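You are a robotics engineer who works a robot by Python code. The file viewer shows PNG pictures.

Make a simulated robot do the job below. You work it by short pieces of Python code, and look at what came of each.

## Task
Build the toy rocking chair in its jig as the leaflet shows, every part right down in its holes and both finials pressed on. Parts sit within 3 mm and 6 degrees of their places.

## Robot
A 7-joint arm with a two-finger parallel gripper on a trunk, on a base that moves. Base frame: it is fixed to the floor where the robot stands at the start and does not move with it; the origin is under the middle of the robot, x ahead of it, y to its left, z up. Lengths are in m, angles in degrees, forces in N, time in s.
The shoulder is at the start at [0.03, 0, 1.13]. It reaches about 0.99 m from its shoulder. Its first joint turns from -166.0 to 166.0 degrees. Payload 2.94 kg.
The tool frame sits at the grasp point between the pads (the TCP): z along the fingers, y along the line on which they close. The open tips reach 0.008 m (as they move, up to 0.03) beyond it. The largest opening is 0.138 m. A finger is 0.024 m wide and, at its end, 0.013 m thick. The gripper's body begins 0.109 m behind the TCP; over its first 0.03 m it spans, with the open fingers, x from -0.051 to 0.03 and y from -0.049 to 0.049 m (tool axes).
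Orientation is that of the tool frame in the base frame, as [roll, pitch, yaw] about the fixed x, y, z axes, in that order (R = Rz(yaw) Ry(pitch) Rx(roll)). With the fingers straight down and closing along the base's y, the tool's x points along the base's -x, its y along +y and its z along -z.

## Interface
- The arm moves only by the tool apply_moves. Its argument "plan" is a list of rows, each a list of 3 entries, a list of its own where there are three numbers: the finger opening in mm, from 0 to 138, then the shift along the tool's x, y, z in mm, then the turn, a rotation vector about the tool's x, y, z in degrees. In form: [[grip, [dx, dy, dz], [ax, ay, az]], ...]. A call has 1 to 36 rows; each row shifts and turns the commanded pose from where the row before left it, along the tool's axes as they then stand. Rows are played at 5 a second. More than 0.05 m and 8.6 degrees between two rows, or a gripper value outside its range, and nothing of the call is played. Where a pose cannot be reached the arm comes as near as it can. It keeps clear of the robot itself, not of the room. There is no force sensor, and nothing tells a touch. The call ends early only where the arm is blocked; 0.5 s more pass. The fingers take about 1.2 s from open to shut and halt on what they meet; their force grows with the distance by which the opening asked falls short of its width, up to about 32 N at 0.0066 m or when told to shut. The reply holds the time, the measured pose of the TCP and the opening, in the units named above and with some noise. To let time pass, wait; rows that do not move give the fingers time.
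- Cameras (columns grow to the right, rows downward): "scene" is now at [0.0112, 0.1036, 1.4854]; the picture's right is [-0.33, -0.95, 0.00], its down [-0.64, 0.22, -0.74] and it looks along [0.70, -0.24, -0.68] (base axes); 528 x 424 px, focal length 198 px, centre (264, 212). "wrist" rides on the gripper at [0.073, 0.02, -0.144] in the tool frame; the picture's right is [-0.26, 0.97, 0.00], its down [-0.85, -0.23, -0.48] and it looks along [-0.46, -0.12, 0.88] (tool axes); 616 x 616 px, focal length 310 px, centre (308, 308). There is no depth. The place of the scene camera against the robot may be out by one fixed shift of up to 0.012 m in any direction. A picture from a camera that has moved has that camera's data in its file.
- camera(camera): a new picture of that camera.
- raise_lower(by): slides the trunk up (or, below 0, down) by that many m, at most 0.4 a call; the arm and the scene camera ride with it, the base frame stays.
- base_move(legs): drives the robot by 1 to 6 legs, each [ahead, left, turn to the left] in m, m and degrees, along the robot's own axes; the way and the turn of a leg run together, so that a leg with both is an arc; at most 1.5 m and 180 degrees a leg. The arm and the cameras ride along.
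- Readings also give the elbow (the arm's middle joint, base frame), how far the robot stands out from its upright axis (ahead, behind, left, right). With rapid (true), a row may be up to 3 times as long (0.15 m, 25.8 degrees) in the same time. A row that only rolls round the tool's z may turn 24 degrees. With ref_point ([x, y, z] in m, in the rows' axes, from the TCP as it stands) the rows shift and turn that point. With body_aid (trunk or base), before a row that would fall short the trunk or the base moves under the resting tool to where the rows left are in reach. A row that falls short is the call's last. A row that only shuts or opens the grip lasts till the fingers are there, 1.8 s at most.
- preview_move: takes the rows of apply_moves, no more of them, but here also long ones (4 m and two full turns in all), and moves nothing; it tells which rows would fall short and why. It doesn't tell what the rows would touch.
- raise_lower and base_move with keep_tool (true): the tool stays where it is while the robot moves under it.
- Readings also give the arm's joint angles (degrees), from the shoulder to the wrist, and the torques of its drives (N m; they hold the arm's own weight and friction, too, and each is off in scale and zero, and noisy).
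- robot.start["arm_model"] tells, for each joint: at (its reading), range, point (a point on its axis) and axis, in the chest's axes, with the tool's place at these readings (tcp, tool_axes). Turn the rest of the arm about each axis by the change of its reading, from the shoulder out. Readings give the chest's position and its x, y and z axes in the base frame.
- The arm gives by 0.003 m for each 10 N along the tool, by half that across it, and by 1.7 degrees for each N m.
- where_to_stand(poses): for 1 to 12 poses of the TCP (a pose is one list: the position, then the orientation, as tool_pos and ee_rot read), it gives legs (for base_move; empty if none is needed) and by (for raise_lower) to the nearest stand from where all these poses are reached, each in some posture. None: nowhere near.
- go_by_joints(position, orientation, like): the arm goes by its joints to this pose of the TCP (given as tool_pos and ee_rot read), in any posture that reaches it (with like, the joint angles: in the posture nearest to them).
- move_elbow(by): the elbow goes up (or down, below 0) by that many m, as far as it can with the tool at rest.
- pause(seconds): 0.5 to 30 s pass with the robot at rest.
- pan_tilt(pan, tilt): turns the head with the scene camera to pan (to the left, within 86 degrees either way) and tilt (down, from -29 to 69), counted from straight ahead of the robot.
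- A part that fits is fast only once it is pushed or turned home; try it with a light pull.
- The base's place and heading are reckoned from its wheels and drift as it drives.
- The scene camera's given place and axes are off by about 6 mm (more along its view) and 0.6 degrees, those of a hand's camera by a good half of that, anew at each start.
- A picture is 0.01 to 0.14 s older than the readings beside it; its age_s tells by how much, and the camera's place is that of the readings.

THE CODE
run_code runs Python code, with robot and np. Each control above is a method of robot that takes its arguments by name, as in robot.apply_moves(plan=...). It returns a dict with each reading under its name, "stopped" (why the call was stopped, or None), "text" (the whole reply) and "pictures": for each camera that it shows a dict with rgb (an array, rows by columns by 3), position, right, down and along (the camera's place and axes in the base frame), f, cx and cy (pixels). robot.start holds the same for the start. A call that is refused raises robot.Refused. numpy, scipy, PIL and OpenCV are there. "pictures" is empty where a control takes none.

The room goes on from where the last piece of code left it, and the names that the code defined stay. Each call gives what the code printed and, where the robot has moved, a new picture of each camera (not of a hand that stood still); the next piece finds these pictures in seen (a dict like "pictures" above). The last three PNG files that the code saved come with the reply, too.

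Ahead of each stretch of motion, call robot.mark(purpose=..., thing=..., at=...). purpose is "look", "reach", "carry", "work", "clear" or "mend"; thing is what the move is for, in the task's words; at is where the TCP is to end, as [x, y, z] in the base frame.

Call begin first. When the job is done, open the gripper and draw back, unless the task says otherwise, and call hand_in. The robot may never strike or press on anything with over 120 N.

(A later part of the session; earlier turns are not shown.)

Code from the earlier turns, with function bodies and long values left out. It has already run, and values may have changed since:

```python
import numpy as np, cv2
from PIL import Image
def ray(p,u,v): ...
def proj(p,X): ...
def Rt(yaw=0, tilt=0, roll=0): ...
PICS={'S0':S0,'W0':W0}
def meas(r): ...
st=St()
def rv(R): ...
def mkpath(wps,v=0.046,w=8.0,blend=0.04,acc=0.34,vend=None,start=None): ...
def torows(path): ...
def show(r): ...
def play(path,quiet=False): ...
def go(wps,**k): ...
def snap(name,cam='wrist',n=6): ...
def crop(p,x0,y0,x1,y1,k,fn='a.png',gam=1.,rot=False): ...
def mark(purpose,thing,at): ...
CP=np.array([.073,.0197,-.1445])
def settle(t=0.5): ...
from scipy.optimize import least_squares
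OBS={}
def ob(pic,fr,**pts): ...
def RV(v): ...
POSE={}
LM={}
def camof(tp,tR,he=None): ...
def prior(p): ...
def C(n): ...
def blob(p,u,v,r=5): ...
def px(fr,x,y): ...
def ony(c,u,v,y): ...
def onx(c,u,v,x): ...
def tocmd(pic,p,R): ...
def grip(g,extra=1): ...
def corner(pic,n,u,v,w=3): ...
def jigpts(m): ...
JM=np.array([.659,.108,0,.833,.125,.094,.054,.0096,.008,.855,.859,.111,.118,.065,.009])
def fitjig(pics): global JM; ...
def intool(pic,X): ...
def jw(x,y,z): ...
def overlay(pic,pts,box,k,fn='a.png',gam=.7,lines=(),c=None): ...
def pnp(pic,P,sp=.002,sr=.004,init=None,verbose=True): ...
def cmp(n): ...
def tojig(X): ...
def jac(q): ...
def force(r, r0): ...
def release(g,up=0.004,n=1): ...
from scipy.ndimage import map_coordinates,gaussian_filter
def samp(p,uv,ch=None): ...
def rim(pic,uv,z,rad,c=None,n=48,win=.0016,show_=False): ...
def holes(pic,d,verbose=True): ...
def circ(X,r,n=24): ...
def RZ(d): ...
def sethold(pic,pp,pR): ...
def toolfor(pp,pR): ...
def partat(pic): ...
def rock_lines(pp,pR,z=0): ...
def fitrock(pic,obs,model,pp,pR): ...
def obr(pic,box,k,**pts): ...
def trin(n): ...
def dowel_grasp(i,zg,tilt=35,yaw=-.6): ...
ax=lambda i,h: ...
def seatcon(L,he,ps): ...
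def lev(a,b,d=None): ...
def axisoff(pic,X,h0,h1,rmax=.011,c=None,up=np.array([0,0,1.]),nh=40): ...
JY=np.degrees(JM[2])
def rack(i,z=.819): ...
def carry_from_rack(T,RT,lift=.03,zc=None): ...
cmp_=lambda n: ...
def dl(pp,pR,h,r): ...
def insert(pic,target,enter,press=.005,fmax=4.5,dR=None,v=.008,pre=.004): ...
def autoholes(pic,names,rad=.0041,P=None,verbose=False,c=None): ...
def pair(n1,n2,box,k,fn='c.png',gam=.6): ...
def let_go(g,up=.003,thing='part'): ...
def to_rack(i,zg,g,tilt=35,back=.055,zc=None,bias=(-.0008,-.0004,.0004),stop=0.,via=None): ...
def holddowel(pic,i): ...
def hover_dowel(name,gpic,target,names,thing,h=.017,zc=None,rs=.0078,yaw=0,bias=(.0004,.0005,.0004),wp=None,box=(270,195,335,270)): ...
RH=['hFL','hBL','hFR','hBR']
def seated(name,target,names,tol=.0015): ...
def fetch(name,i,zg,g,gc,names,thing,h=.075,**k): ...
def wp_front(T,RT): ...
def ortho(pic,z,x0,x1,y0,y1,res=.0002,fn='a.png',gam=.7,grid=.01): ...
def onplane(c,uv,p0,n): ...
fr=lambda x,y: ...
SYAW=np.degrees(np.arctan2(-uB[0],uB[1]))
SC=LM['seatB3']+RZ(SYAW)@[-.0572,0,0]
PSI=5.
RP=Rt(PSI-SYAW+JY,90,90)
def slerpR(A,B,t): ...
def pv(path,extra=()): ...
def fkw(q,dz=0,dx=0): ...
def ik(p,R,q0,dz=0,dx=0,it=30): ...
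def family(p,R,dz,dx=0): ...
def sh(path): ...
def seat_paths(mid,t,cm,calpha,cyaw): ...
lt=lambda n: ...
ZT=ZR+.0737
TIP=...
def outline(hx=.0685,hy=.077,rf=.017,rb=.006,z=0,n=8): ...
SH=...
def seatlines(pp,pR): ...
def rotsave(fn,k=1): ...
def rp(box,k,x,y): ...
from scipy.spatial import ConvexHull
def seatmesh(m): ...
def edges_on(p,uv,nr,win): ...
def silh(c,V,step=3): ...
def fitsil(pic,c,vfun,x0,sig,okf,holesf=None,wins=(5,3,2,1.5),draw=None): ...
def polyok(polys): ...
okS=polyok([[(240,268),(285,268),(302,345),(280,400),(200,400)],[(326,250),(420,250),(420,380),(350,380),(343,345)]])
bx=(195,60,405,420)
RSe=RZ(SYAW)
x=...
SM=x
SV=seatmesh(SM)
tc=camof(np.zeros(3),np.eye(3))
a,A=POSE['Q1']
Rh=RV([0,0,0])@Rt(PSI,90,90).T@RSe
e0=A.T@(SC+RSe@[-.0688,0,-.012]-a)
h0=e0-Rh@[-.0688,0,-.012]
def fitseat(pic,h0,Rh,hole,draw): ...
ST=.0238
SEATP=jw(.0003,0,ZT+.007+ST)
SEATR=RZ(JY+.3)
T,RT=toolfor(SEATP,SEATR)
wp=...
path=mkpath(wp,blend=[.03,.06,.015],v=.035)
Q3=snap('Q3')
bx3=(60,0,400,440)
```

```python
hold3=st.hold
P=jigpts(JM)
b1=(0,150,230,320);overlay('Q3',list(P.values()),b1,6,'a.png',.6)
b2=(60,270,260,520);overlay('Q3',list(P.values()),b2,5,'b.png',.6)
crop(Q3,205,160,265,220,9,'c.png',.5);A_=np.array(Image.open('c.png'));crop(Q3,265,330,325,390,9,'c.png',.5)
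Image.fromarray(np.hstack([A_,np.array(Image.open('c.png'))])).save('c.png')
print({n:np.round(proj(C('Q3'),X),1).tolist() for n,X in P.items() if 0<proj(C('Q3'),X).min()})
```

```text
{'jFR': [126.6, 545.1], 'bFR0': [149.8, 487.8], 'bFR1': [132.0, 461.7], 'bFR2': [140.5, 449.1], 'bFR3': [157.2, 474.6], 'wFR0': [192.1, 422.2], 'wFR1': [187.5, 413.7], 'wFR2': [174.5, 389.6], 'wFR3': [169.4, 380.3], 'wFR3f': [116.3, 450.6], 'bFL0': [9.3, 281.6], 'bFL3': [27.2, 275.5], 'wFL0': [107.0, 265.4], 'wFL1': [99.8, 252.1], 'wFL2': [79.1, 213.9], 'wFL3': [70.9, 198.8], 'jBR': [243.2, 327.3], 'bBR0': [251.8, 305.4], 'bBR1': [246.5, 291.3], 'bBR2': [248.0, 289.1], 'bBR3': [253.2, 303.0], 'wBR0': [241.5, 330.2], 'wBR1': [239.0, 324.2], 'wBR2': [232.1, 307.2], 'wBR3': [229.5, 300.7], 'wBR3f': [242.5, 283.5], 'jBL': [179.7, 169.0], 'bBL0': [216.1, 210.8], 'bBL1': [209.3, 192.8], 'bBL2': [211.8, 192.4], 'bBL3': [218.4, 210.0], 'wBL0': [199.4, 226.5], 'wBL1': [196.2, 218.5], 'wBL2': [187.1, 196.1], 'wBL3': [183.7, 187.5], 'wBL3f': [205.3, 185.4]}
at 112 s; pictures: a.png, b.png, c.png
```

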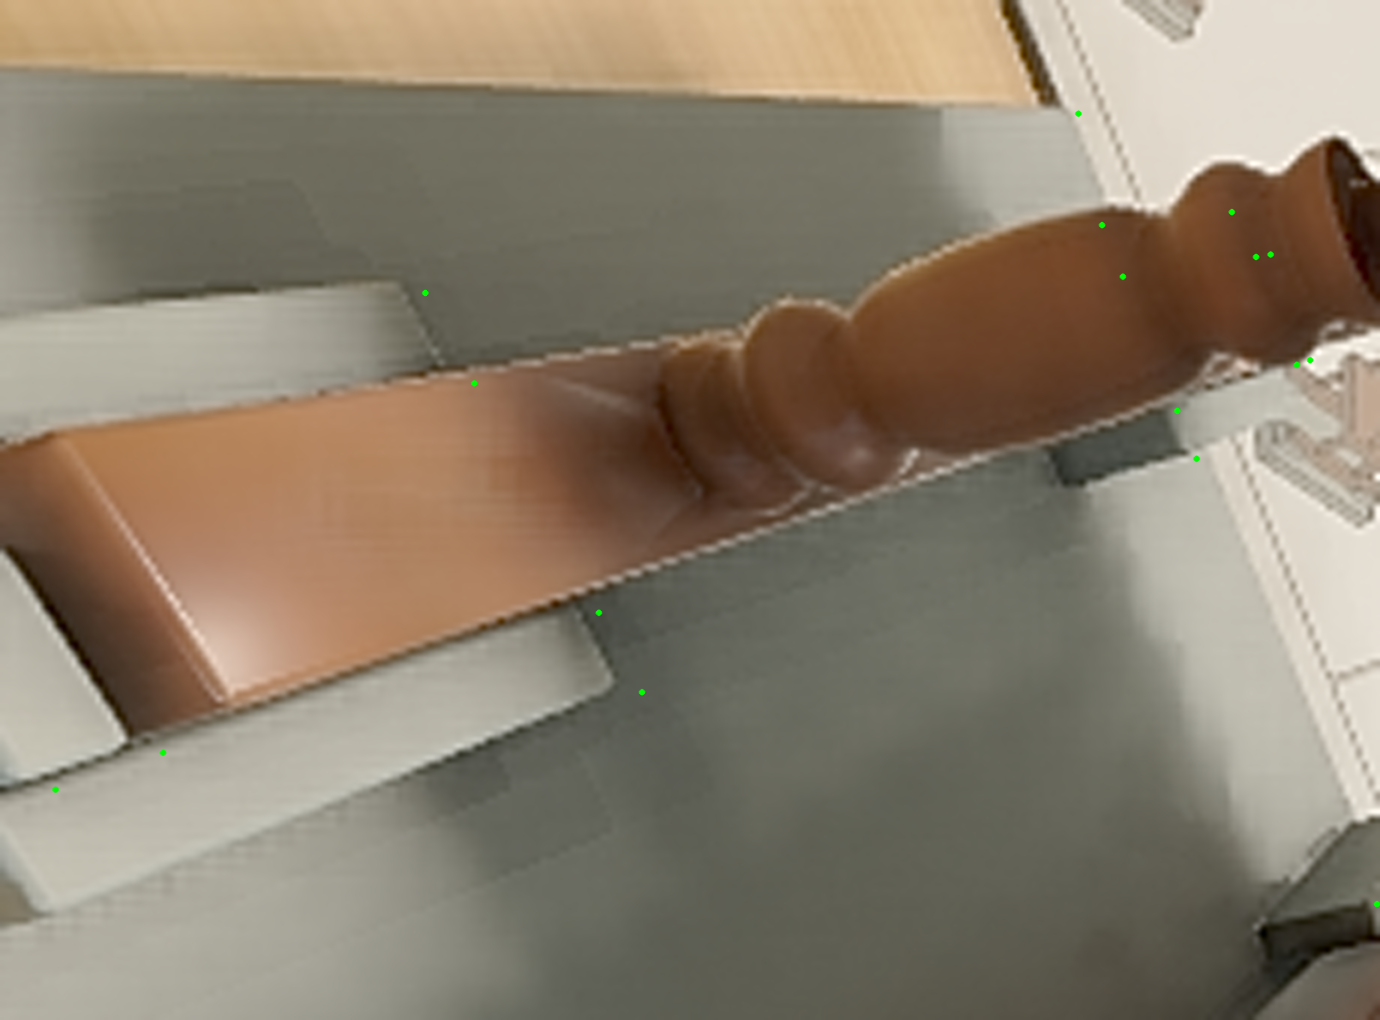

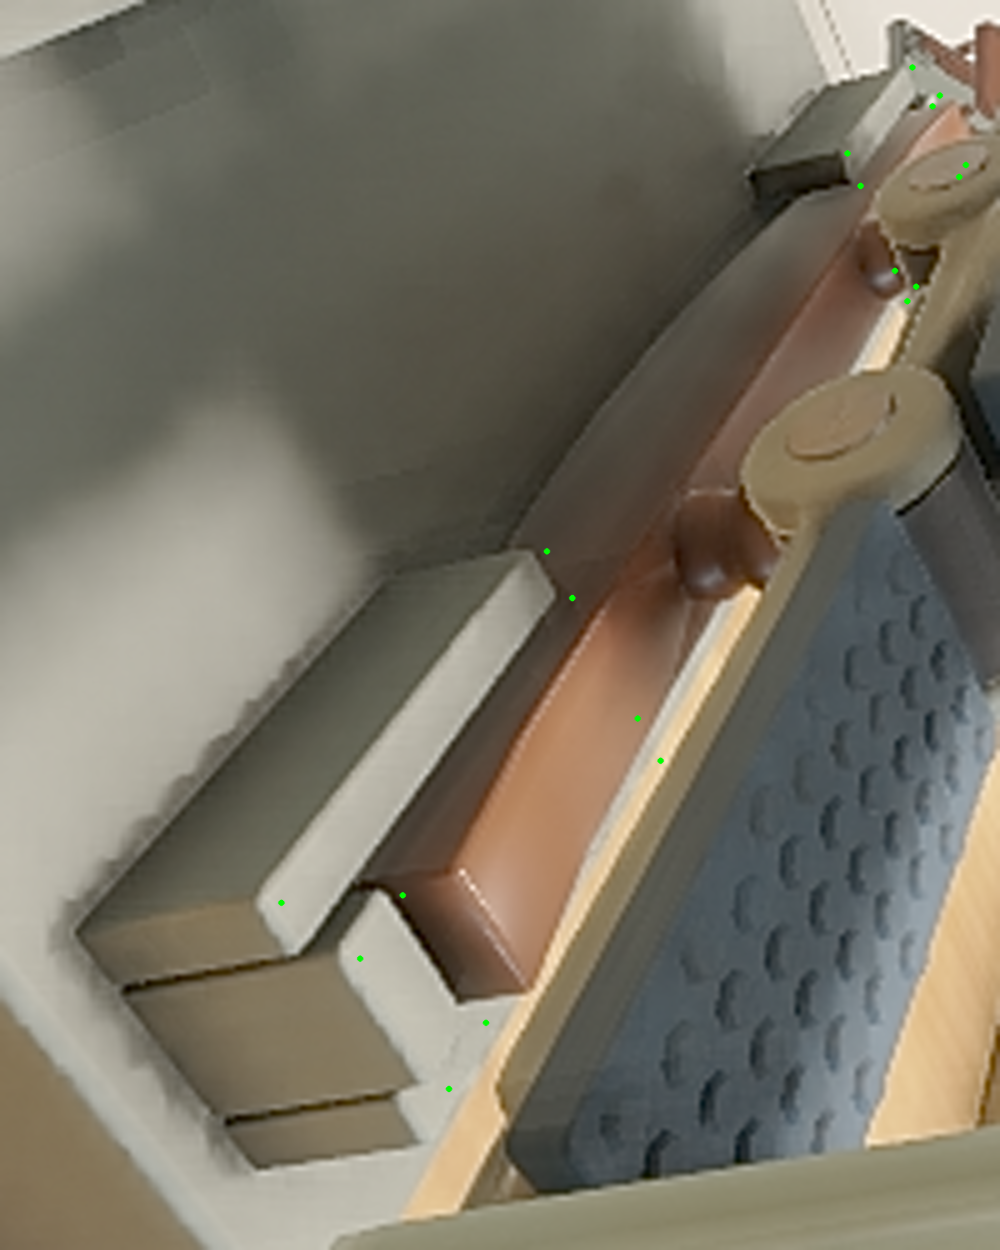

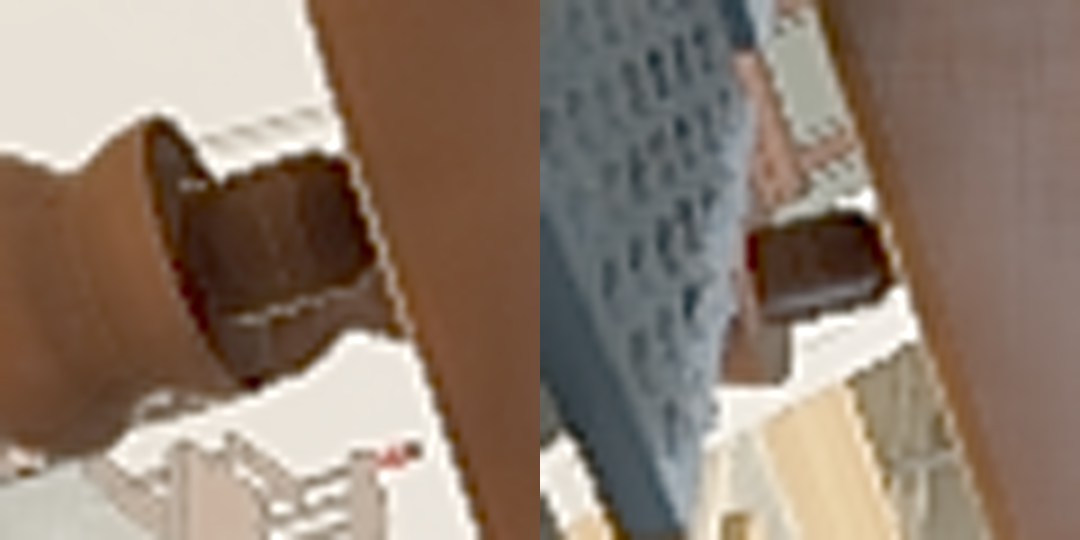

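```python
ob('Q3',(0,150,6),wFL3=(398,283),wFL0=(613,685),wFL1=(574,604),bFL3=(128,742),jBL=(1062,107),wBL0=(1186,454))
ob('Q3',(60,270,5),wFR3=(531,549),wFR2=(558,596),wFR3f=(254,900),bFR1=(338,954),bFR2=(381,890),bFR0=(420,1084),wBR3=(843,153),wBR2=(853,184))
PJ=dict(LM);PJ.update(jigpts(JM));pnp('Q3',PJ,sp=.003,sr=.003);cmp('Q3');c=C('Q3')
# tenon axes: intersect the bearings of this view with the tips seen from above (K8)
def bearing_fix(n,uv):
    o,d=ray(c,*uv);nn=np.cross(d,[0,0,1]);nn/=np.linalg.norm(nn);return (TIP[n]-o)@nn*1e3,nn,(o+d*np.linalg.norm((TIP[n]-o)[:2])/np.linalg.norm(d[:2]))[2]
print('FL',bearing_fix('FL',px((205,160,9),290,237)),'FR',bearing_fix('FR',px((265,330,9),285,263)))
print('FL tip z',bearing_fix('FL',px((205,160,9),366,218))[2],'FR tip z',bearing_fix('FR',px((265,330,9),345,252))[2],'FL shoulder z',bearing_fix('FL',px((205,160,9),202,250))[2])
hq2=np.array([0.0027,0.0131,0.0723])
st.hold=((hold3[0]*[.5,1,.5]+hq2*[.5,0,.5]),RV([0,np.radians(-.3),0])@hold3[1])
pp,pR=partat('Q3');print(tojig(pp)*1e3,rv(pR@RZ(-JY)))
for n,s_ in dict(FL=(-1,1),FR=(-1,-1),BL=(1,1),BR=(1,-1)).items(): print(n,(pp+pR@[.045*s_[0],.055*s_[1],-ST]-TIP[n])*1e3)
```

```text
Q3 pose [0.5884 0.099  0.951 ] -cmd [ 0.29 -1.22 -0.46] [0.23 0.25 0.46] sd [0.2 0.2 0.1 1.5 1.4 1. ] rms 0.47 [('wFL0', [0.8, -0.1]), ('jBL', [1.1, 0.4]), ('bFR0', [1.4, 0.4]), ('wBR3', [-0.8, -0.5])]
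Q3 est ([0.3, -1.2, -0.5], [0.23, 0.25, 0.46]) tool ([0.4, 0.5, -1.7], [0.11, 0.1, 0.42]) cam ([-0.7, -0.3, -2.3], [0.27, 0.2, 0.41]) fk ([-1.8, -0.3, -100.2], [0.01, 0.11, 0.32])
FL (np.float64(-0.6334008282322002), array([ 0.0284, -0.9996,  0.    ]), np.float64(0.9284970917395867)) FR (np.float64(0.1280595927417185), array([-0.5219, -0.853 ,  0.    ]), np.float64(0.9281339586974326))
FL tip z 0.9331713066049977 FR tip z 0.9327150135944231 FL shoulder z 0.9232275825581174
[  0.6849  -0.5573 962.0426] [0.1016 0.7183 1.0739]
FL [-0.4109 -1.9664  6.4059]
FR [-0.0843 -0.5028  6.2115]
BL [-0.9292 -0.2448  5.2775]
BR [-0.2004  0.354   5.0831]
at 112 s; pictures: none, as the robot has not moved
```

```python
ZS=.9232+ST
tgt=jw(.0003,-.00015,ZS);dR=RZ(JY+.35)@pR.T
d=tgt-pp;r0=st.last;Rn=dR@st.R
p0=st.p+[d[0],d[1],0]+(st.R@st.hold[0]-Rn@st.hold[0]);print(d*1e3,(p0-st.p)*1e3)
HOME=p0+[0,0,d[2]]
r=go([(p0+[0,0,-.002],Rn,None),(HOME+[0,0,.005],Rn,None)],v=.004,w=.5,blend=.001);print(force(r,r0))
Q4=snap('Q4')
pair('Q3','Q4',(195,100,375,410),4,'a.png',.6)
```

```text
[ -0.3808   0.4111 -15.0426] [-0.3316  1.3026 -0.8918]
t 113.8 pos [0.5869 0.1015 0.9384] err mm [-0.9 -0.  -2.1] rot err [0.04 0.41 0.44] gap 0.0241 stop None q [-72.8, 75.6, -5.8, 120.5, 66.1, -90.8, 107.2] tq [-0.15, -16.38, -3.79, 0.19, 0.85, -3.12, 0.11]
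[ 0.1 -0.2 -0.2]
at 114 s; pictures: scene, wrist, a.png
```

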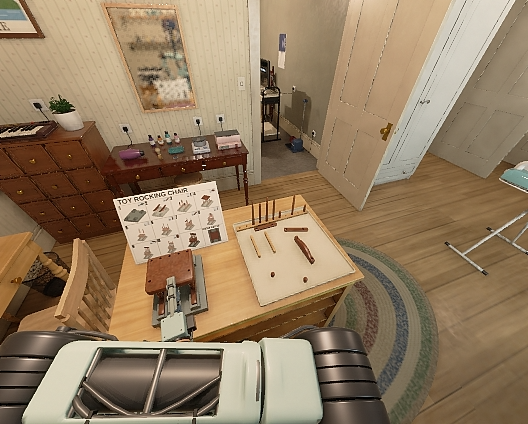

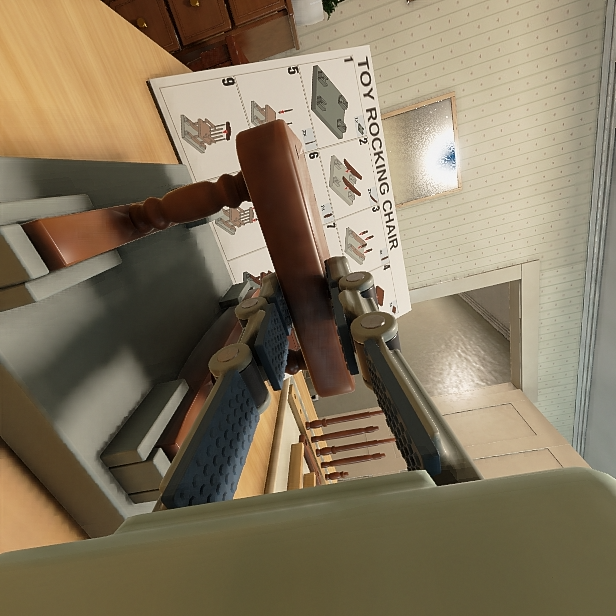

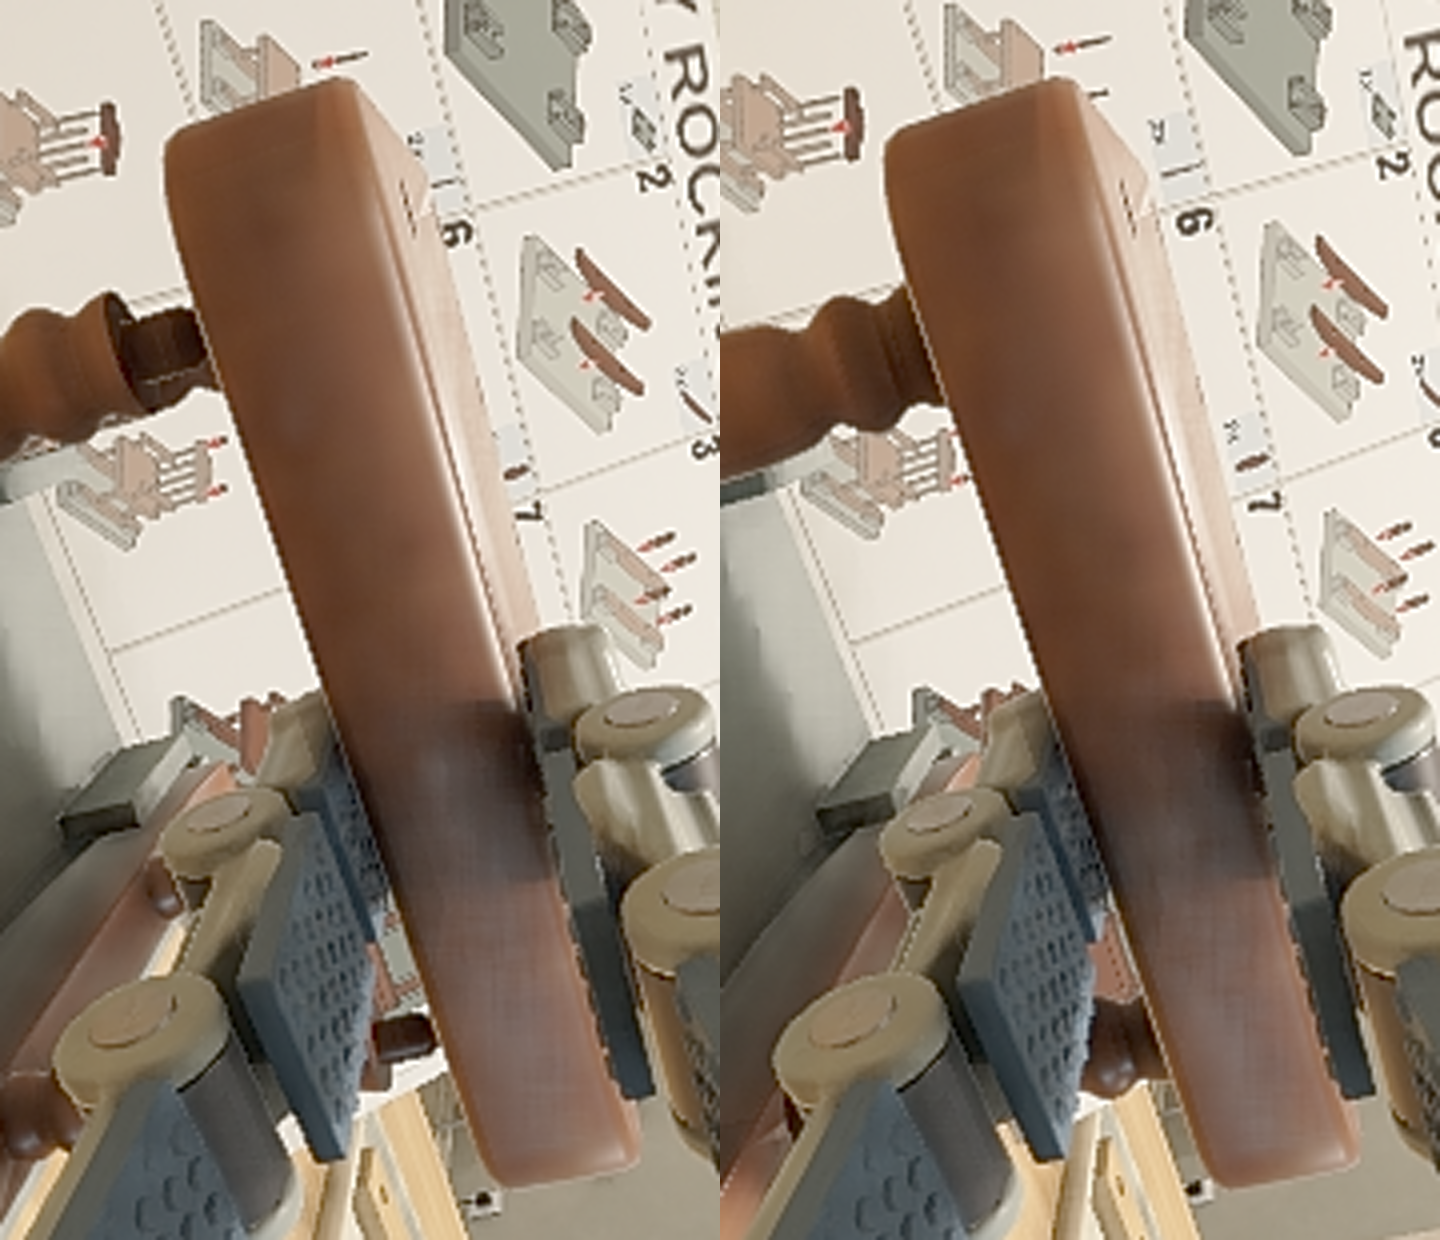

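```python
r=go([(HOME+[0,0,-.004],None,None)],v=.004);print(force(r,r0))
Q5=snap('Q5')
pair('Q4','Q5',(195,100,375,410),3,'a.png',.6)
```

```text
t 115.0 pos [0.5881 0.1024 0.9357] err mm [0.3 0.9 4.2] rot err [ 0.21 -0.68  0.54] gap 0.0241 stop None q [-73.5, 77.6, -6.4, 118.9, 66.9, -91.0, 107.7] tq [-0.12, -11.97, -0.63, 0.96, 0.0, 0.32, 0.17]
[-0.4  0.2 12.1]
at 115 s; pictures: scene, wrist, a.png
```

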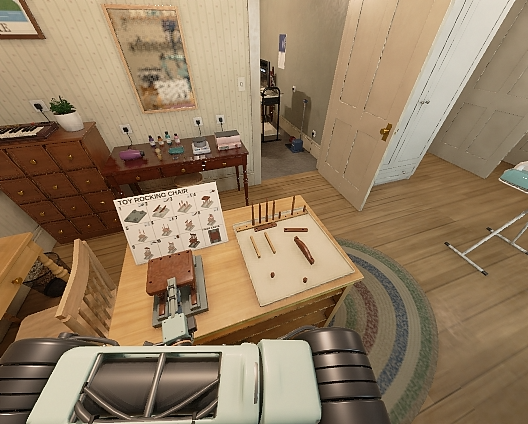

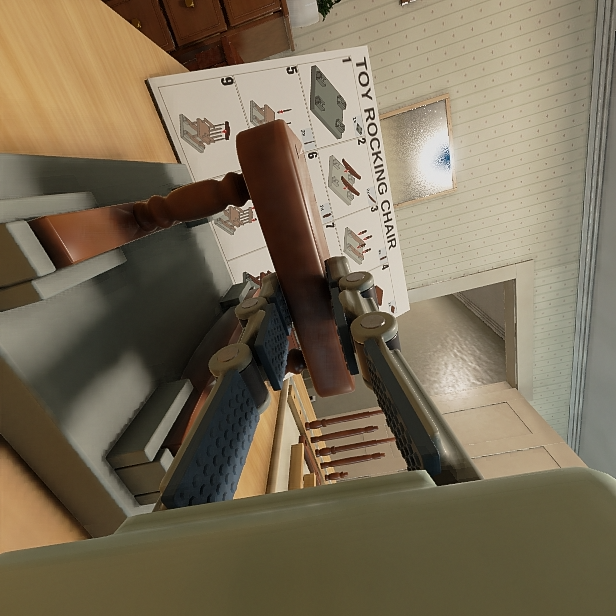

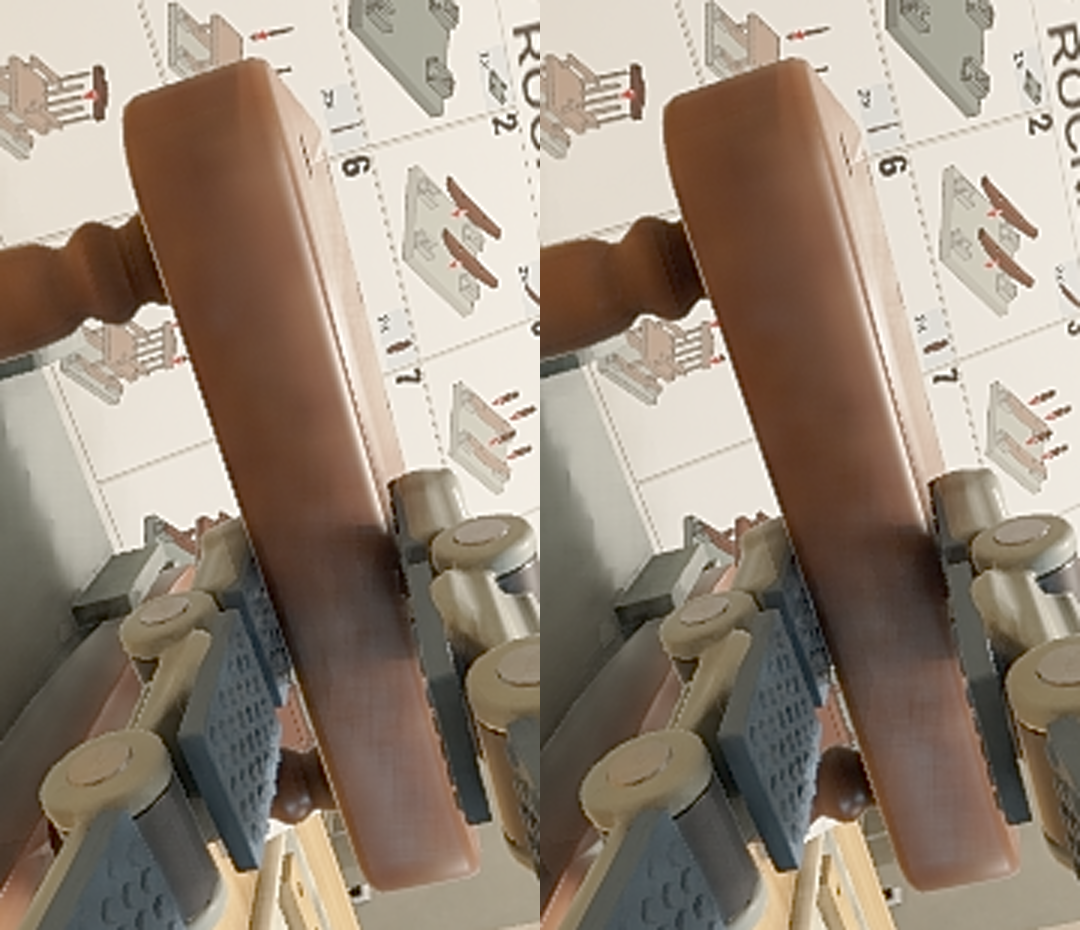

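```python
cD=C('D0')
def hof(c,uv,i):
    o,d=ray(c,*uv);X=rack(i);t=((X-o)[:2]@d[:2])/(d[:2]@d[:2]);return round((o[2]+d[2]*t-X[2])*1e3,1)
f=lambda x,y:px((20,190,4),x,y)
print('spindle3 shoulder,tip',hof(cD,f(505,953),3),hof(cD,f(500,1024),3),'sp5',hof(cD,f(90,1039),5),hof(cD,f(75,1106),5))
print('post4 collar top,shoulder,tip',hof(cD,f(368,514),4),hof(cD,f(290,997),4),hof(cD,f(243,1285),4),'stump shoulder,tip',hof(cD,f(38,603),6),hof(cD,f(24,652),6))
for i,hs in((4,((.02,.03),(.05,.12),(.135,.165))),(3,((.003,.012),(.03,.05),(.05,.08),(.08,.1),(.113,.122),(.126,.131))),(6,((.015,.028),))):
    for h0,h1 in hs:
        h,m,r_,n=axisoff('D0',rack(i),h0,h1);print(i,h0,h1,np.round(np.median(r_)*1e3,2) if len(r_) else None,end='; ')
TG,RG=dowel_grasp(2,.885,35,0.);TG=TG+(-.0014,-.0008,0)
p0=st.p+[0,0,.004];hd=RZ(4)@[1,0,0]
wpP=[(p0-hd*.042,None,36,.02),(p0-hd*.03+[0,-.06,.05],slerpR(st.R,RG,.15),34),((.72,-.20,1.0),slerpR(st.R,RG,.7),24),(TG-RG[:,2]*.075,RG,19),(TG,RG,19,.02)];blP=[.012,.04,.07,.025]
path=mkpath(wpP,blend=blP,start=(p0,st.R,36.));print(pv(path))
```

```text
spindle3 shoulder,tip 124.5 134.4 sp5 124.3 134.0
post4 collar top,shoulder,tip 40.0 124.3 162.4 stump shoulder,tip 39.2 49.4
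4 0.02 0.03 7.15; 4 0.05 0.12 5.22; 4 0.135 0.165 3.78; 3 0.003 0.012 5.57; 3 0.03 0.05 5.84; 3 0.05 0.08 6.19; 3 0.08 0.1 5.71; 3 0.113 0.122 5.57; 3 0.126 0.131 3.71; 6 0.015 0.028 6.7; (19, "would fall short: row 5, 6, 7, 8, 9, 10, 11, 12, 13 (row 5: the arm would meet the robot's body; short by 0.038 m and 8.0 degrees; another posture of the arm reaches the last pose; with body_aid the robot looks for a place from which the rows are in reach)")
at 115 s; pictures: scene, wrist
```

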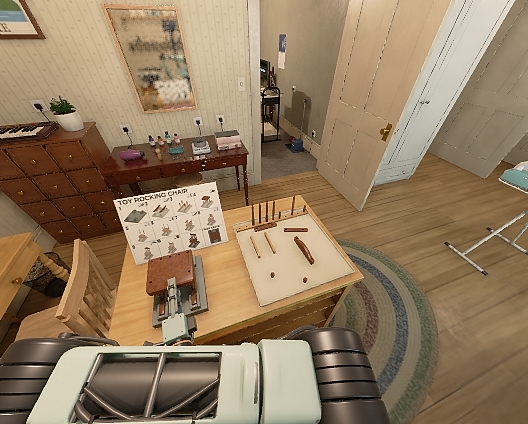

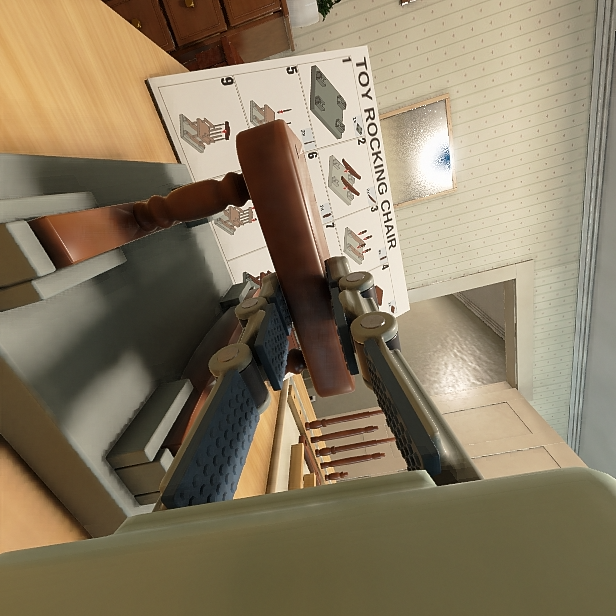

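```python
for a,b,t in (((.555,.098,.995),(.68,-.05,1.02),.35),((.56,.098,1.0),(.70,-.05,1.03),.55),((.56,.11,1.0),(.68,.02,1.04),.5)):
    wpP=[(p0-hd*.040,None,36,.02),(a,slerpR(st.R,RG,.06),34),(b,slerpR(st.R,RG,t),26),(TG-RG[:,2]*.085,RG,19),(TG,RG,19,.02)];blP=[.008,.025,.07,.025]
    path=mkpath(wpP,blend=blP,start=(p0,st.R,36.));print(pv(path))
```

```text
(20, 'every row is in reach')
(20, 'every row is in reach')
(21, 'every row is in reach')
at 115 s; pictures: scene, wrist
```

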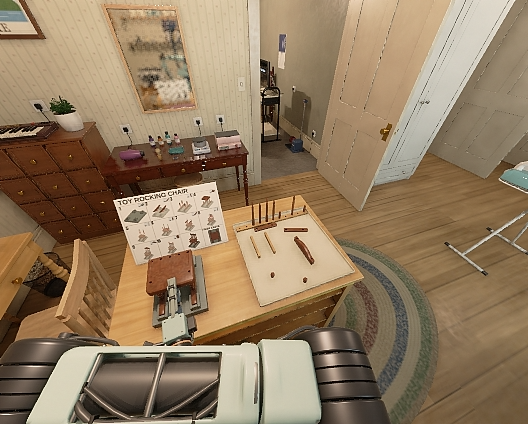

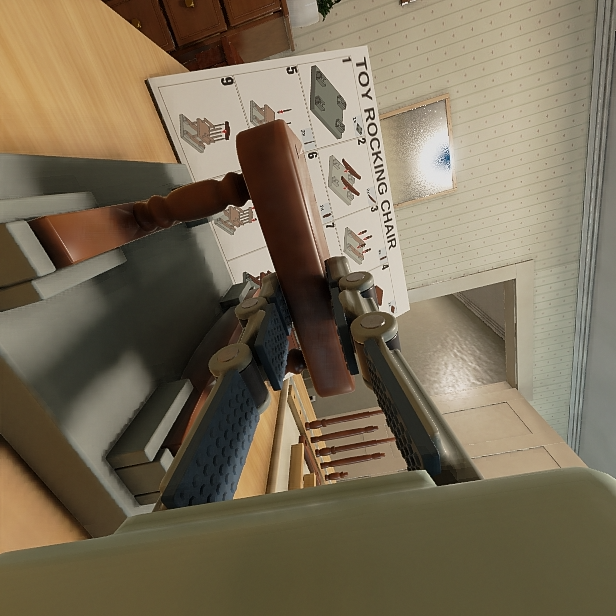

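```python
mark('clear','seat',p0-hd*.04)
play(release(36,.004,2),quiet=True)
wpP=[(p0-hd*.040,None,36,.02),((.555,.098,.997),slerpR(st.R,RG,.06),34),((.68,-.05,1.02),slerpR(st.R,RG,.35),26),(TG-RG[:,2]*.085,RG,19),(TG,RG,19,.02)];blP=[.008,.025,.07,.025]
mark('reach','post',TG)
r=play(mkpath(wpP,blend=blP)+[(TG,RG,0)]*2)
snap('G7');autoholes('G7',['rk0','rk1','arm2sm','arm2big']);pnp('G7',LM,sp=.001,sr=.002)
holddowel('G7',2);st.hold[0][1]=-.0002
overlay('G7',[rack(j) for j in range(11)],(220,150,400,480),3,'a.png',.7,lines=[[rack(2),rack(2,.819+.162)]])
S2=snap('S2','scene',8);crop(S2,130,230,230,335,8,'b.png',.8)
```

```text
t 121.0 pos [ 0.8851 -0.2732  0.8981] err mm [ 0.7  0.7 -0.8] rot err [0.08 0.2  0.16] gap 0.0112 stop None q [-30.1, 81.2, -63.2, 88.9, -62.1, -48.9, 103.2] tq [-0.02, -18.45, -9.67, -1.93, 0.69, 0.16, 0.09]
G7 ['rk0', 'rk1', 'arm2sm', 'arm2big']
G7 pose [ 0.8854 -0.2731  0.8992] -cmd [0.95 0.85 0.25] [0.14 0.24 0.07] sd [0.3 0.2 0.2 1.6 2.  1.4] rms 0.06 []
raw [37.3318 -0.2551 71.6858] [-0.5702  0.0024 -0.8215]
at 121 s; pictures: scene, wrist, a.png, b.png
```

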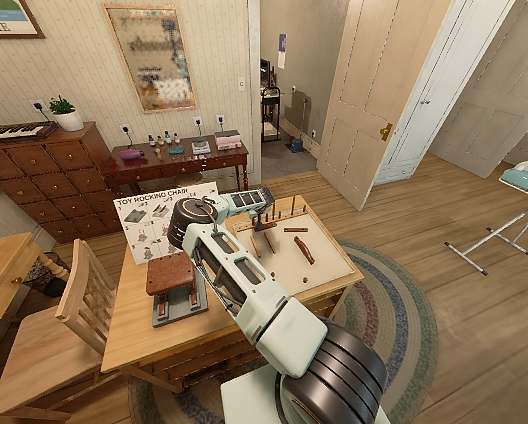

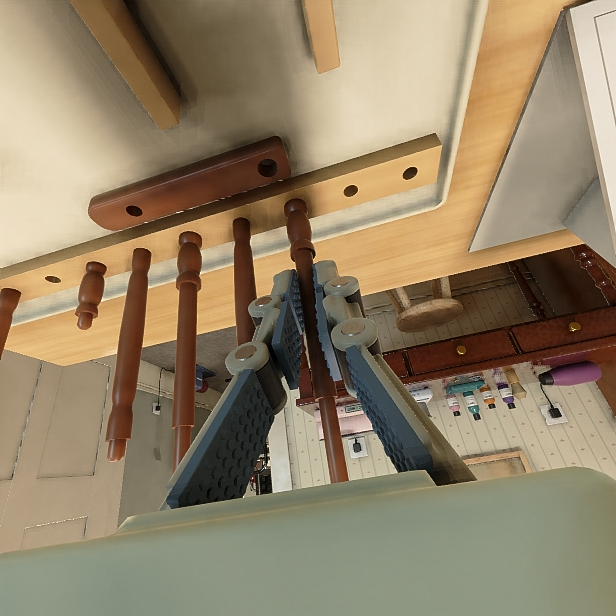

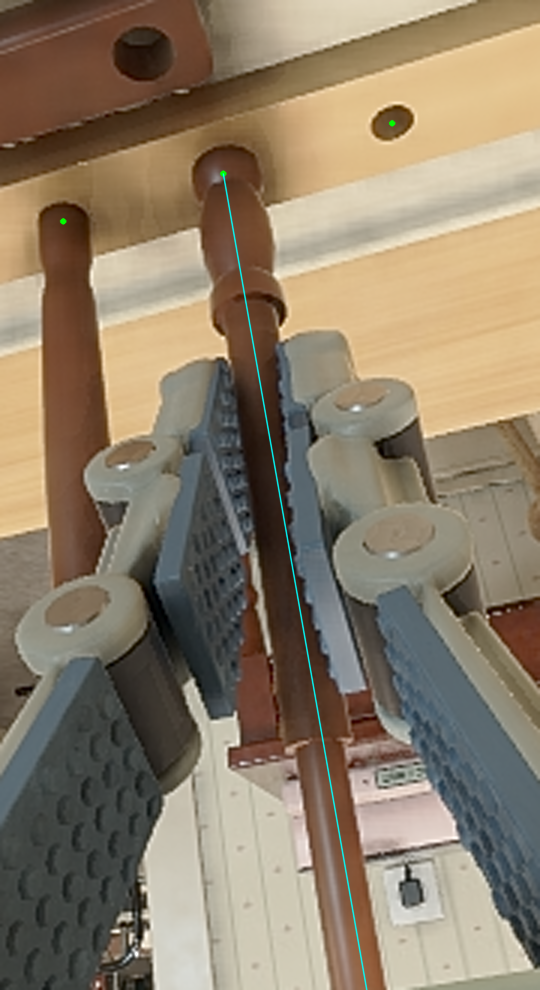

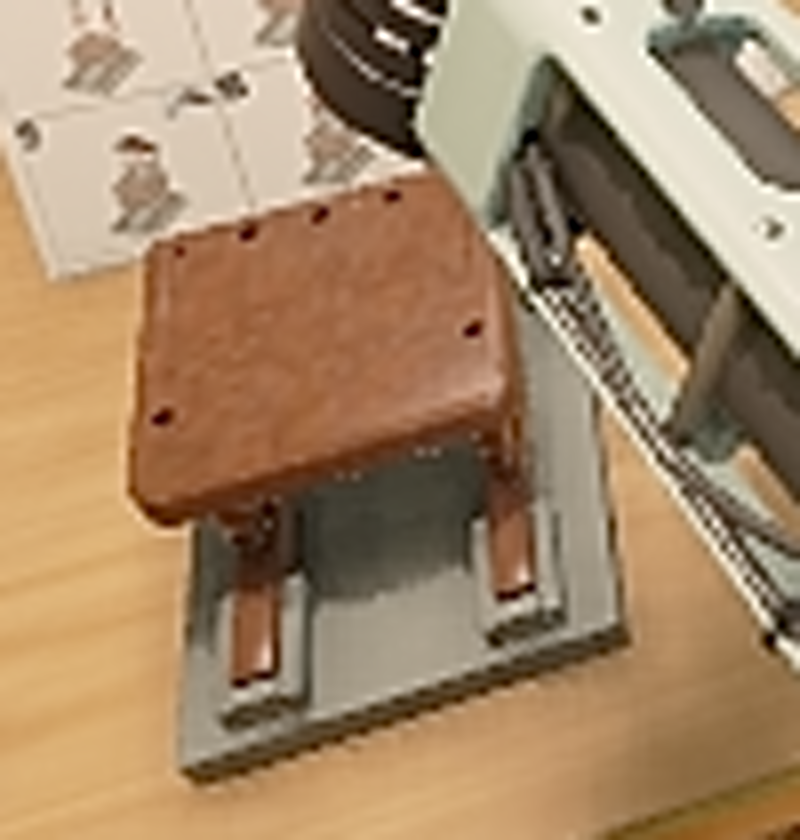

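```python
def axprint(pic,X,up,segs,c=None,rm=.011):
    out=[]
    for h0,h1 in segs:
        h,m,r_,n=axisoff(pic,X,h0,h1,rm,c=c,up=up);out.append((round((h0+h1)*500),len(m),round(float(np.median(m))*1e3,2) if len(m) else None,round(float(np.median(r_))*1e3,2) if len(m) else None))
    print(pic,out,'n',np.round(n,2))
Z_=np.array([0,0,1.])
axprint('G7',rack(2),Z_,[(.0,.008),(.012,.028),(.032,.04),(.11,.122),(.127,.14),(.14,.152)])
axprint('G7',rack(4),Z_,[(.0,.008),(.012,.028),(.05,.08),(.09,.12),(.127,.14)])
axprint('G4',rack(2),Z_,[(.0,.008),(.012,.028),(.14,.152)])
print(st.last['elbow'])
crop(PICS['G7'],270,180,370,490,4,'a.png',.6)
```

```text
G7 [(4, 40, 0.48, 7.32), (20, 40, 0.38, 7.36), (36, 40, 0.14, 7.15), (116, 40, -1.34, 5.22), (134, 40, -0.89, 3.78), (146, 40, -0.93, 3.85)] n [ 0.13  0.99 -0.  ]
G7 [(4, 40, 0.14, 7.42), (20, 40, 0.14, 7.42), (65, 40, 0.07, 5.16), (105, 40, -0.17, 5.05), (134, 29, 0.82, 4.4)] n [ 0.54  0.84 -0.  ]
G4 [(4, 40, 0.07, 7.42), (20, 40, 0.07, 7.29), (146, 0, None, None)] n [ 0.37  0.93 -0.  ]
[0.5182, -0.0336, 1.2715]
at 121 s; pictures: a.png
```

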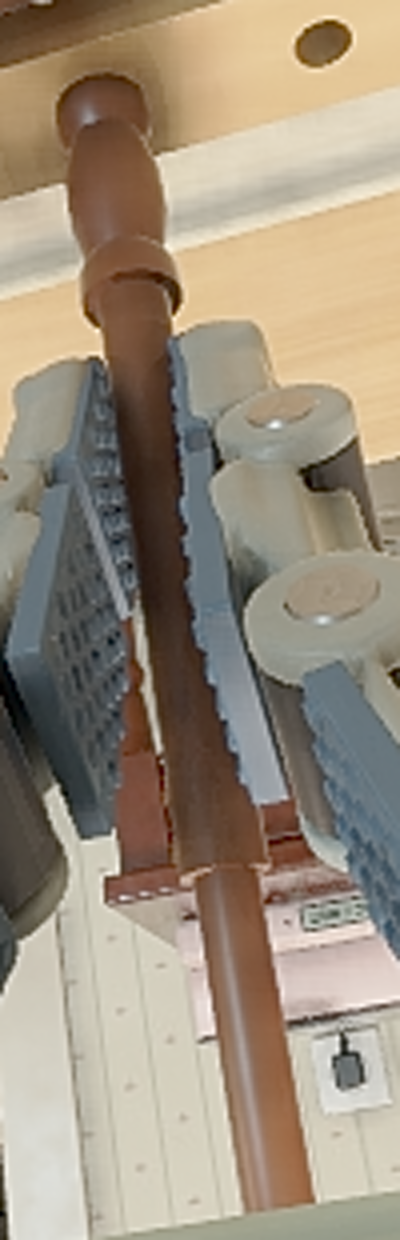

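```python
def show(r):
    p,R=meas(r)
    print('t',r['time'],'pos',p,'err',np.round((p-st.p)*1000,1),np.round(rv(R@st.R.T),2),'gap',r['finger_gap'],'stop',r['stopped'],'q',np.round(r['joint angles']).astype(int).tolist(),'elbow',np.round(r['elbow'],2))
def setseat(pp,yaw):
    global SEAT;SEAT=(np.array(pp),RZ(yaw))
    for n,h in SH.items(): LM['s'+n]=SEAT[0]+SEAT[1]@np.array(h)
setseat(jw(.0003,-.00015,ZS),JY+.35);SN=['s'+n for n in SH]
def wp_seat(T,RT):
    p=st.p;zc=T[2]+.032
    return [(p+[0,0,.042],None,None,.018),((.79,p[1]+.03,max(p[2]+.11,zc-.05)),RT,None),((min(T[0]+.01,.72),-.04,zc),RT,None),((T[0],T[1]-.02,zc),RT,None),(T,RT,None,.02)],[.012,.06,.06,.025]
st.hold[0][1]=.0002
T,RT=toolfor(LM['sB1']+[0,0,.018],RZ(0));w_,b_=wp_seat(T,RT);t=pv(mkpath(w_,blend=b_));print(t)
if 'every' in t[1]:
    hover_dowel('P0','G7',LM['sB1'],SN,'post',h=.018,rs=.0074,wp=wp_seat,bias=(0,0,.0003),box=(260,165,330,245))
```

```text
(17, 'every row is in reach')
t 124.9 pos [0.7057 0.1727 1.0439] err [-1.8  0.9 -1.6] [ 0.   -0.04  0.1 ] gap 0.0112 stop None q [-95, 80, -86, 100, -95, -50, 173] elbow [0.2  0.17 1.29]
P0 ['sB1', 'sB2', 'sB3', 'sB4', 'sB5', 'sFL']
P0 pose [0.7066 0.1708 1.0439] -cmd [-0.85 -0.95 -1.53] [ 0.12  0.03 -0.13] sd [0.2 0.2 0.3 1.7 1.9 1.3] rms 0.09 []
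part - target [-0.9  -0.81 16.76] [ 0.1202  0.0308 -0.1297]
at 125 s; pictures: scene, wrist, b.png, c.png
```

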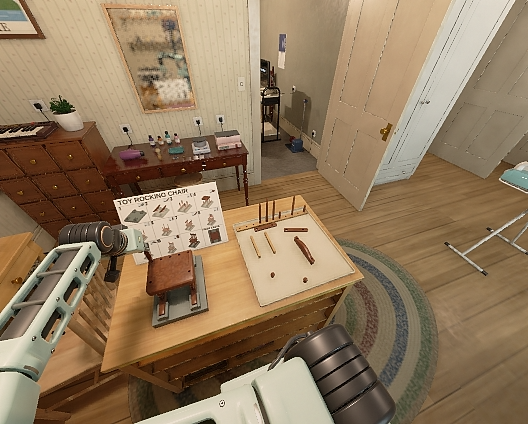

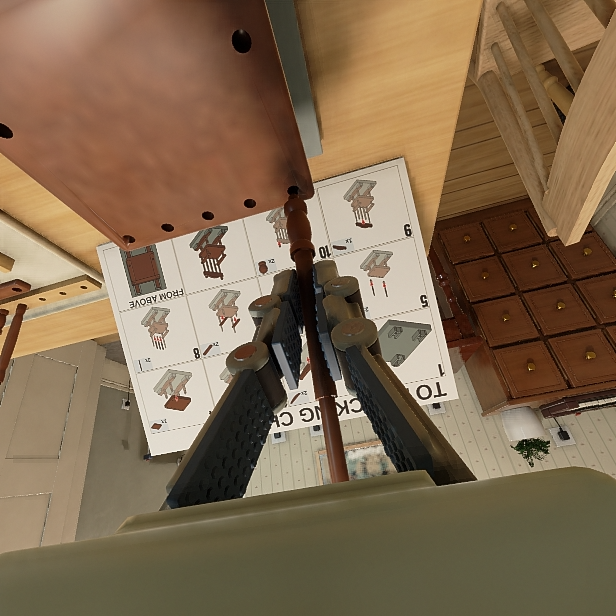

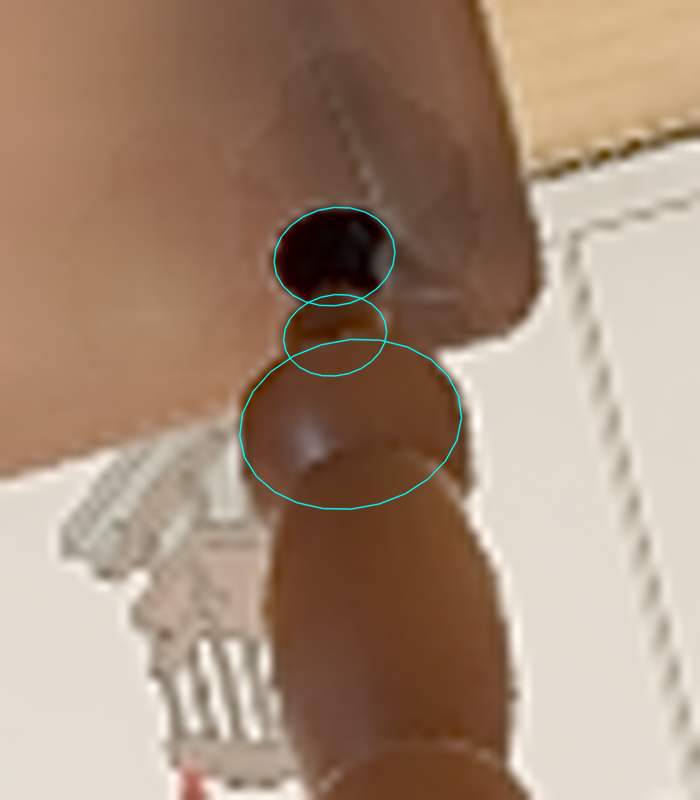

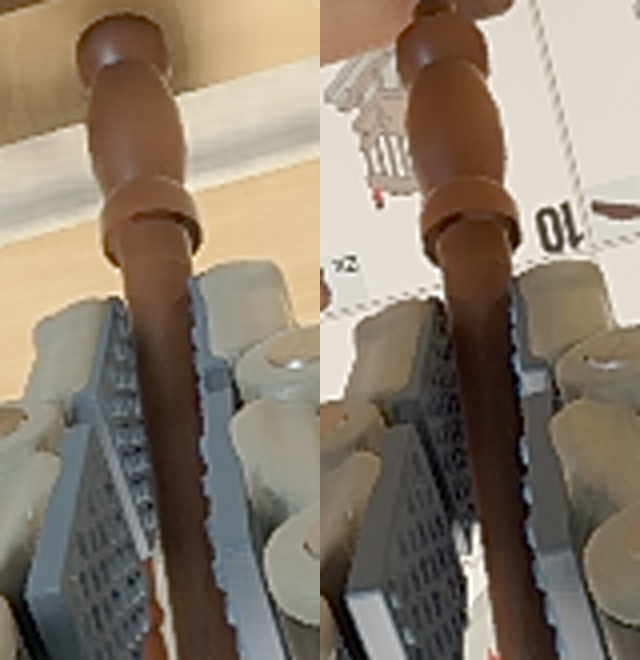

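```python
print(robot.preview_move(plan=torows([(st.p+[.001,.001,-.024],st.R,st.g)]))['text'])
ok=insert('P0',LM['sB1'],.004)
ok=ok and seated('P1',LM['sB1'],SN[1:]);print(ok)
pair('P0','P1',(265,175,335,290),5)
```

```text
every row is in reach
offset [  0.9    0.81 -16.76]
in [ 0.2 -0.1 -0. ] [0.707, 0.1729, 1.0313]
t 127.2 pos [0.7079 0.1724 1.0267] err [-0.5 -0.2  3. ] [ 0.16 -0.34  0.01] gap 0.0112 stop None q [-95, 82, -85, 101, -93, -49, 172] elbow [0.2  0.17 1.28]
seated [-0.9 -0.3  8.3] short of home mm -0.4
P1 ['sB2', 'sB3', 'sB4', 'sB5', 'sFL']
after seating, part - target [ 0.05  0.19 -0.05]
True
at 127 s; pictures: scene, wrist, c.png
```

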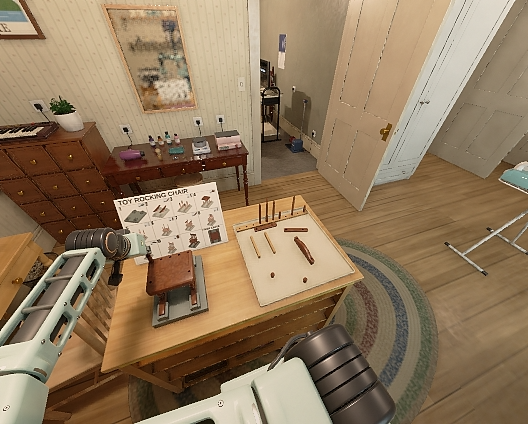

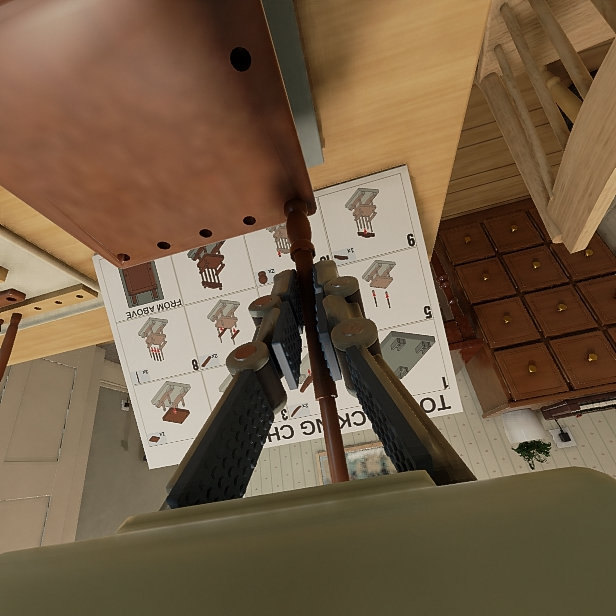

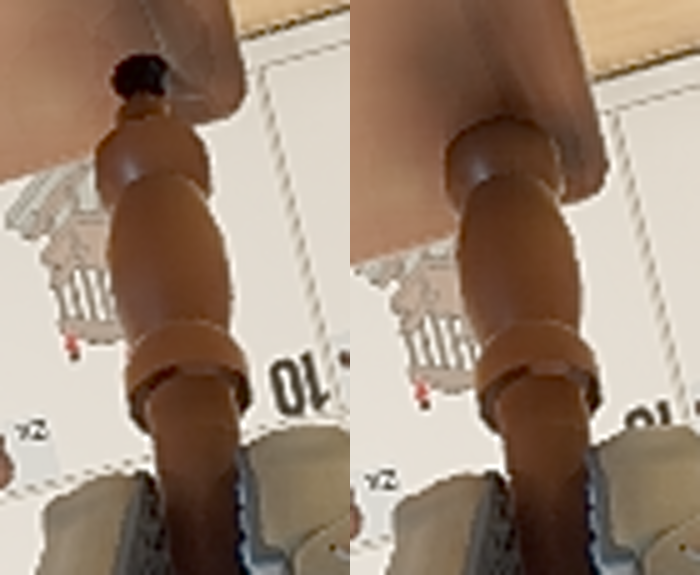

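```python
DZ=.0995
TG,RG=dowel_grasp(4,.885,35,0.);TG=TG+(-.0012,-.0008,0)
pA=st.p+[-.06,0,.05];qA,e=ik(pA,st.R,st.last['joint angles'],DZ);print(np.round(qA),e)
pB=TG-RG[:,2]*.13
for q0 in([25,55,20,85,-40,12,10],[15,50,5,90,-50,10,30],[35,60,35,85,-40,15,0]):
    qB,e=ik(pB,RG,q0,DZ);print('B',np.round(qB),e,np.round(fkw(qB,DZ)[2][3],2))
    for t in np.linspace(0,1,7):
        p,R,pts=fkw(qA+(qB-qA)*t,DZ);print('   ',np.round(p,3),np.round(R[:,2],2),'cam',np.round(p+R@CP,2))
```

```text
[-104.   78.  -91.  108.  -99.  -53.  174.] 3.697261313366071e-07
B [ 39.  42.  26. 104. -37.   5.  11.] 4.7061977057313856e-05 [ 0.4  -0.34  1.48]
    [0.648 0.173 1.074] [ 0.57  0.   -0.82] cam [0.51 0.19 1.15]
    [0.725 0.057 0.964] [ 0.46 -0.   -0.89] cam [0.59 0.07 1.06]
    [ 0.756 -0.043  0.889] [ 0.42  0.03 -0.91] cam [ 0.63 -0.03  0.99]
    [ 0.771 -0.122  0.855] [ 0.43  0.05 -0.9 ] cam [ 0.64 -0.11  0.96]
    [ 0.79  -0.191  0.866] [ 0.47  0.05 -0.88] cam [ 0.66 -0.17  0.96]
    [ 0.808 -0.266  0.919] [ 0.52  0.02 -0.85] cam [ 0.67 -0.25  1.01]
    [ 0.811 -0.35   1.005] [ 0.57 -0.   -0.82] cam [ 0.67 -0.33  1.08]
B [ 41.  43.  28. 104. -48.   6.  21.] 6.162956349942048e-05 [ 0.4  -0.35  1.47]
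    [0.648 0.173 1.074] [ 0.57  0.   -0.82] cam [0.51 0.19 1.15]
    [0.722 0.05  0.96 ] [ 0.45 -0.03 -0.89] cam [0.59 0.07 1.06]
    [ 0.746 -0.051  0.88 ] [ 0.38  0.01 -0.92] cam [ 0.62 -0.03  0.99]
    [ 0.758 -0.123  0.844] [ 0.39  0.05 -0.92] cam [ 0.63 -0.11  0.95]
    [ 0.779 -0.185  0.857] [ 0.44  0.07 -0.9 ] cam [ 0.65 -0.17  0.96]
    [ 0.803 -0.259  0.914] [ 0.51  0.05 -0.86] cam [ 0.67 -0.24  1.  ]
    [ 0.811 -0.35   1.005] [ 0.57 -0.   -0.82] cam [ 0.67 -0.33  1.08]
B [ 39.  42.  26. 104. -37.   5.  11.] 1.5379656489206305e-05 [ 0.4  -0.34  1.48]
    [0.648 0.173 1.074] [ 0.57  0.   -0.82] cam [0.51 0.19 1.15]
    [0.725 0.057 0.964] [ 0.46 -0.   -0.89] cam [0.59 0.07 1.06]
    [ 0.755 -0.044  0.889] [ 0.42  0.03 -0.91] cam [ 0.63 -0.03  0.99]
    [ 0.771 -0.122  0.855] [ 0.43  0.05 -0.9 ] cam [ 0.64 -0.11  0.95]
    [ 0.79  -0.191  0.866] [ 0.47  0.05 -0.88] cam [ 0.66 -0.17  0.96]
    [ 0.808 -0.266  0.919] [ 0.52  0.03 -0.85] cam [ 0.67 -0.25  1.01]
    [ 0.811 -0.35   1.005] [ 0.57 -0.   -0.82] cam [ 0.67 -0.33  1.08]
at 127 s; pictures: none, as the robot has not moved
```

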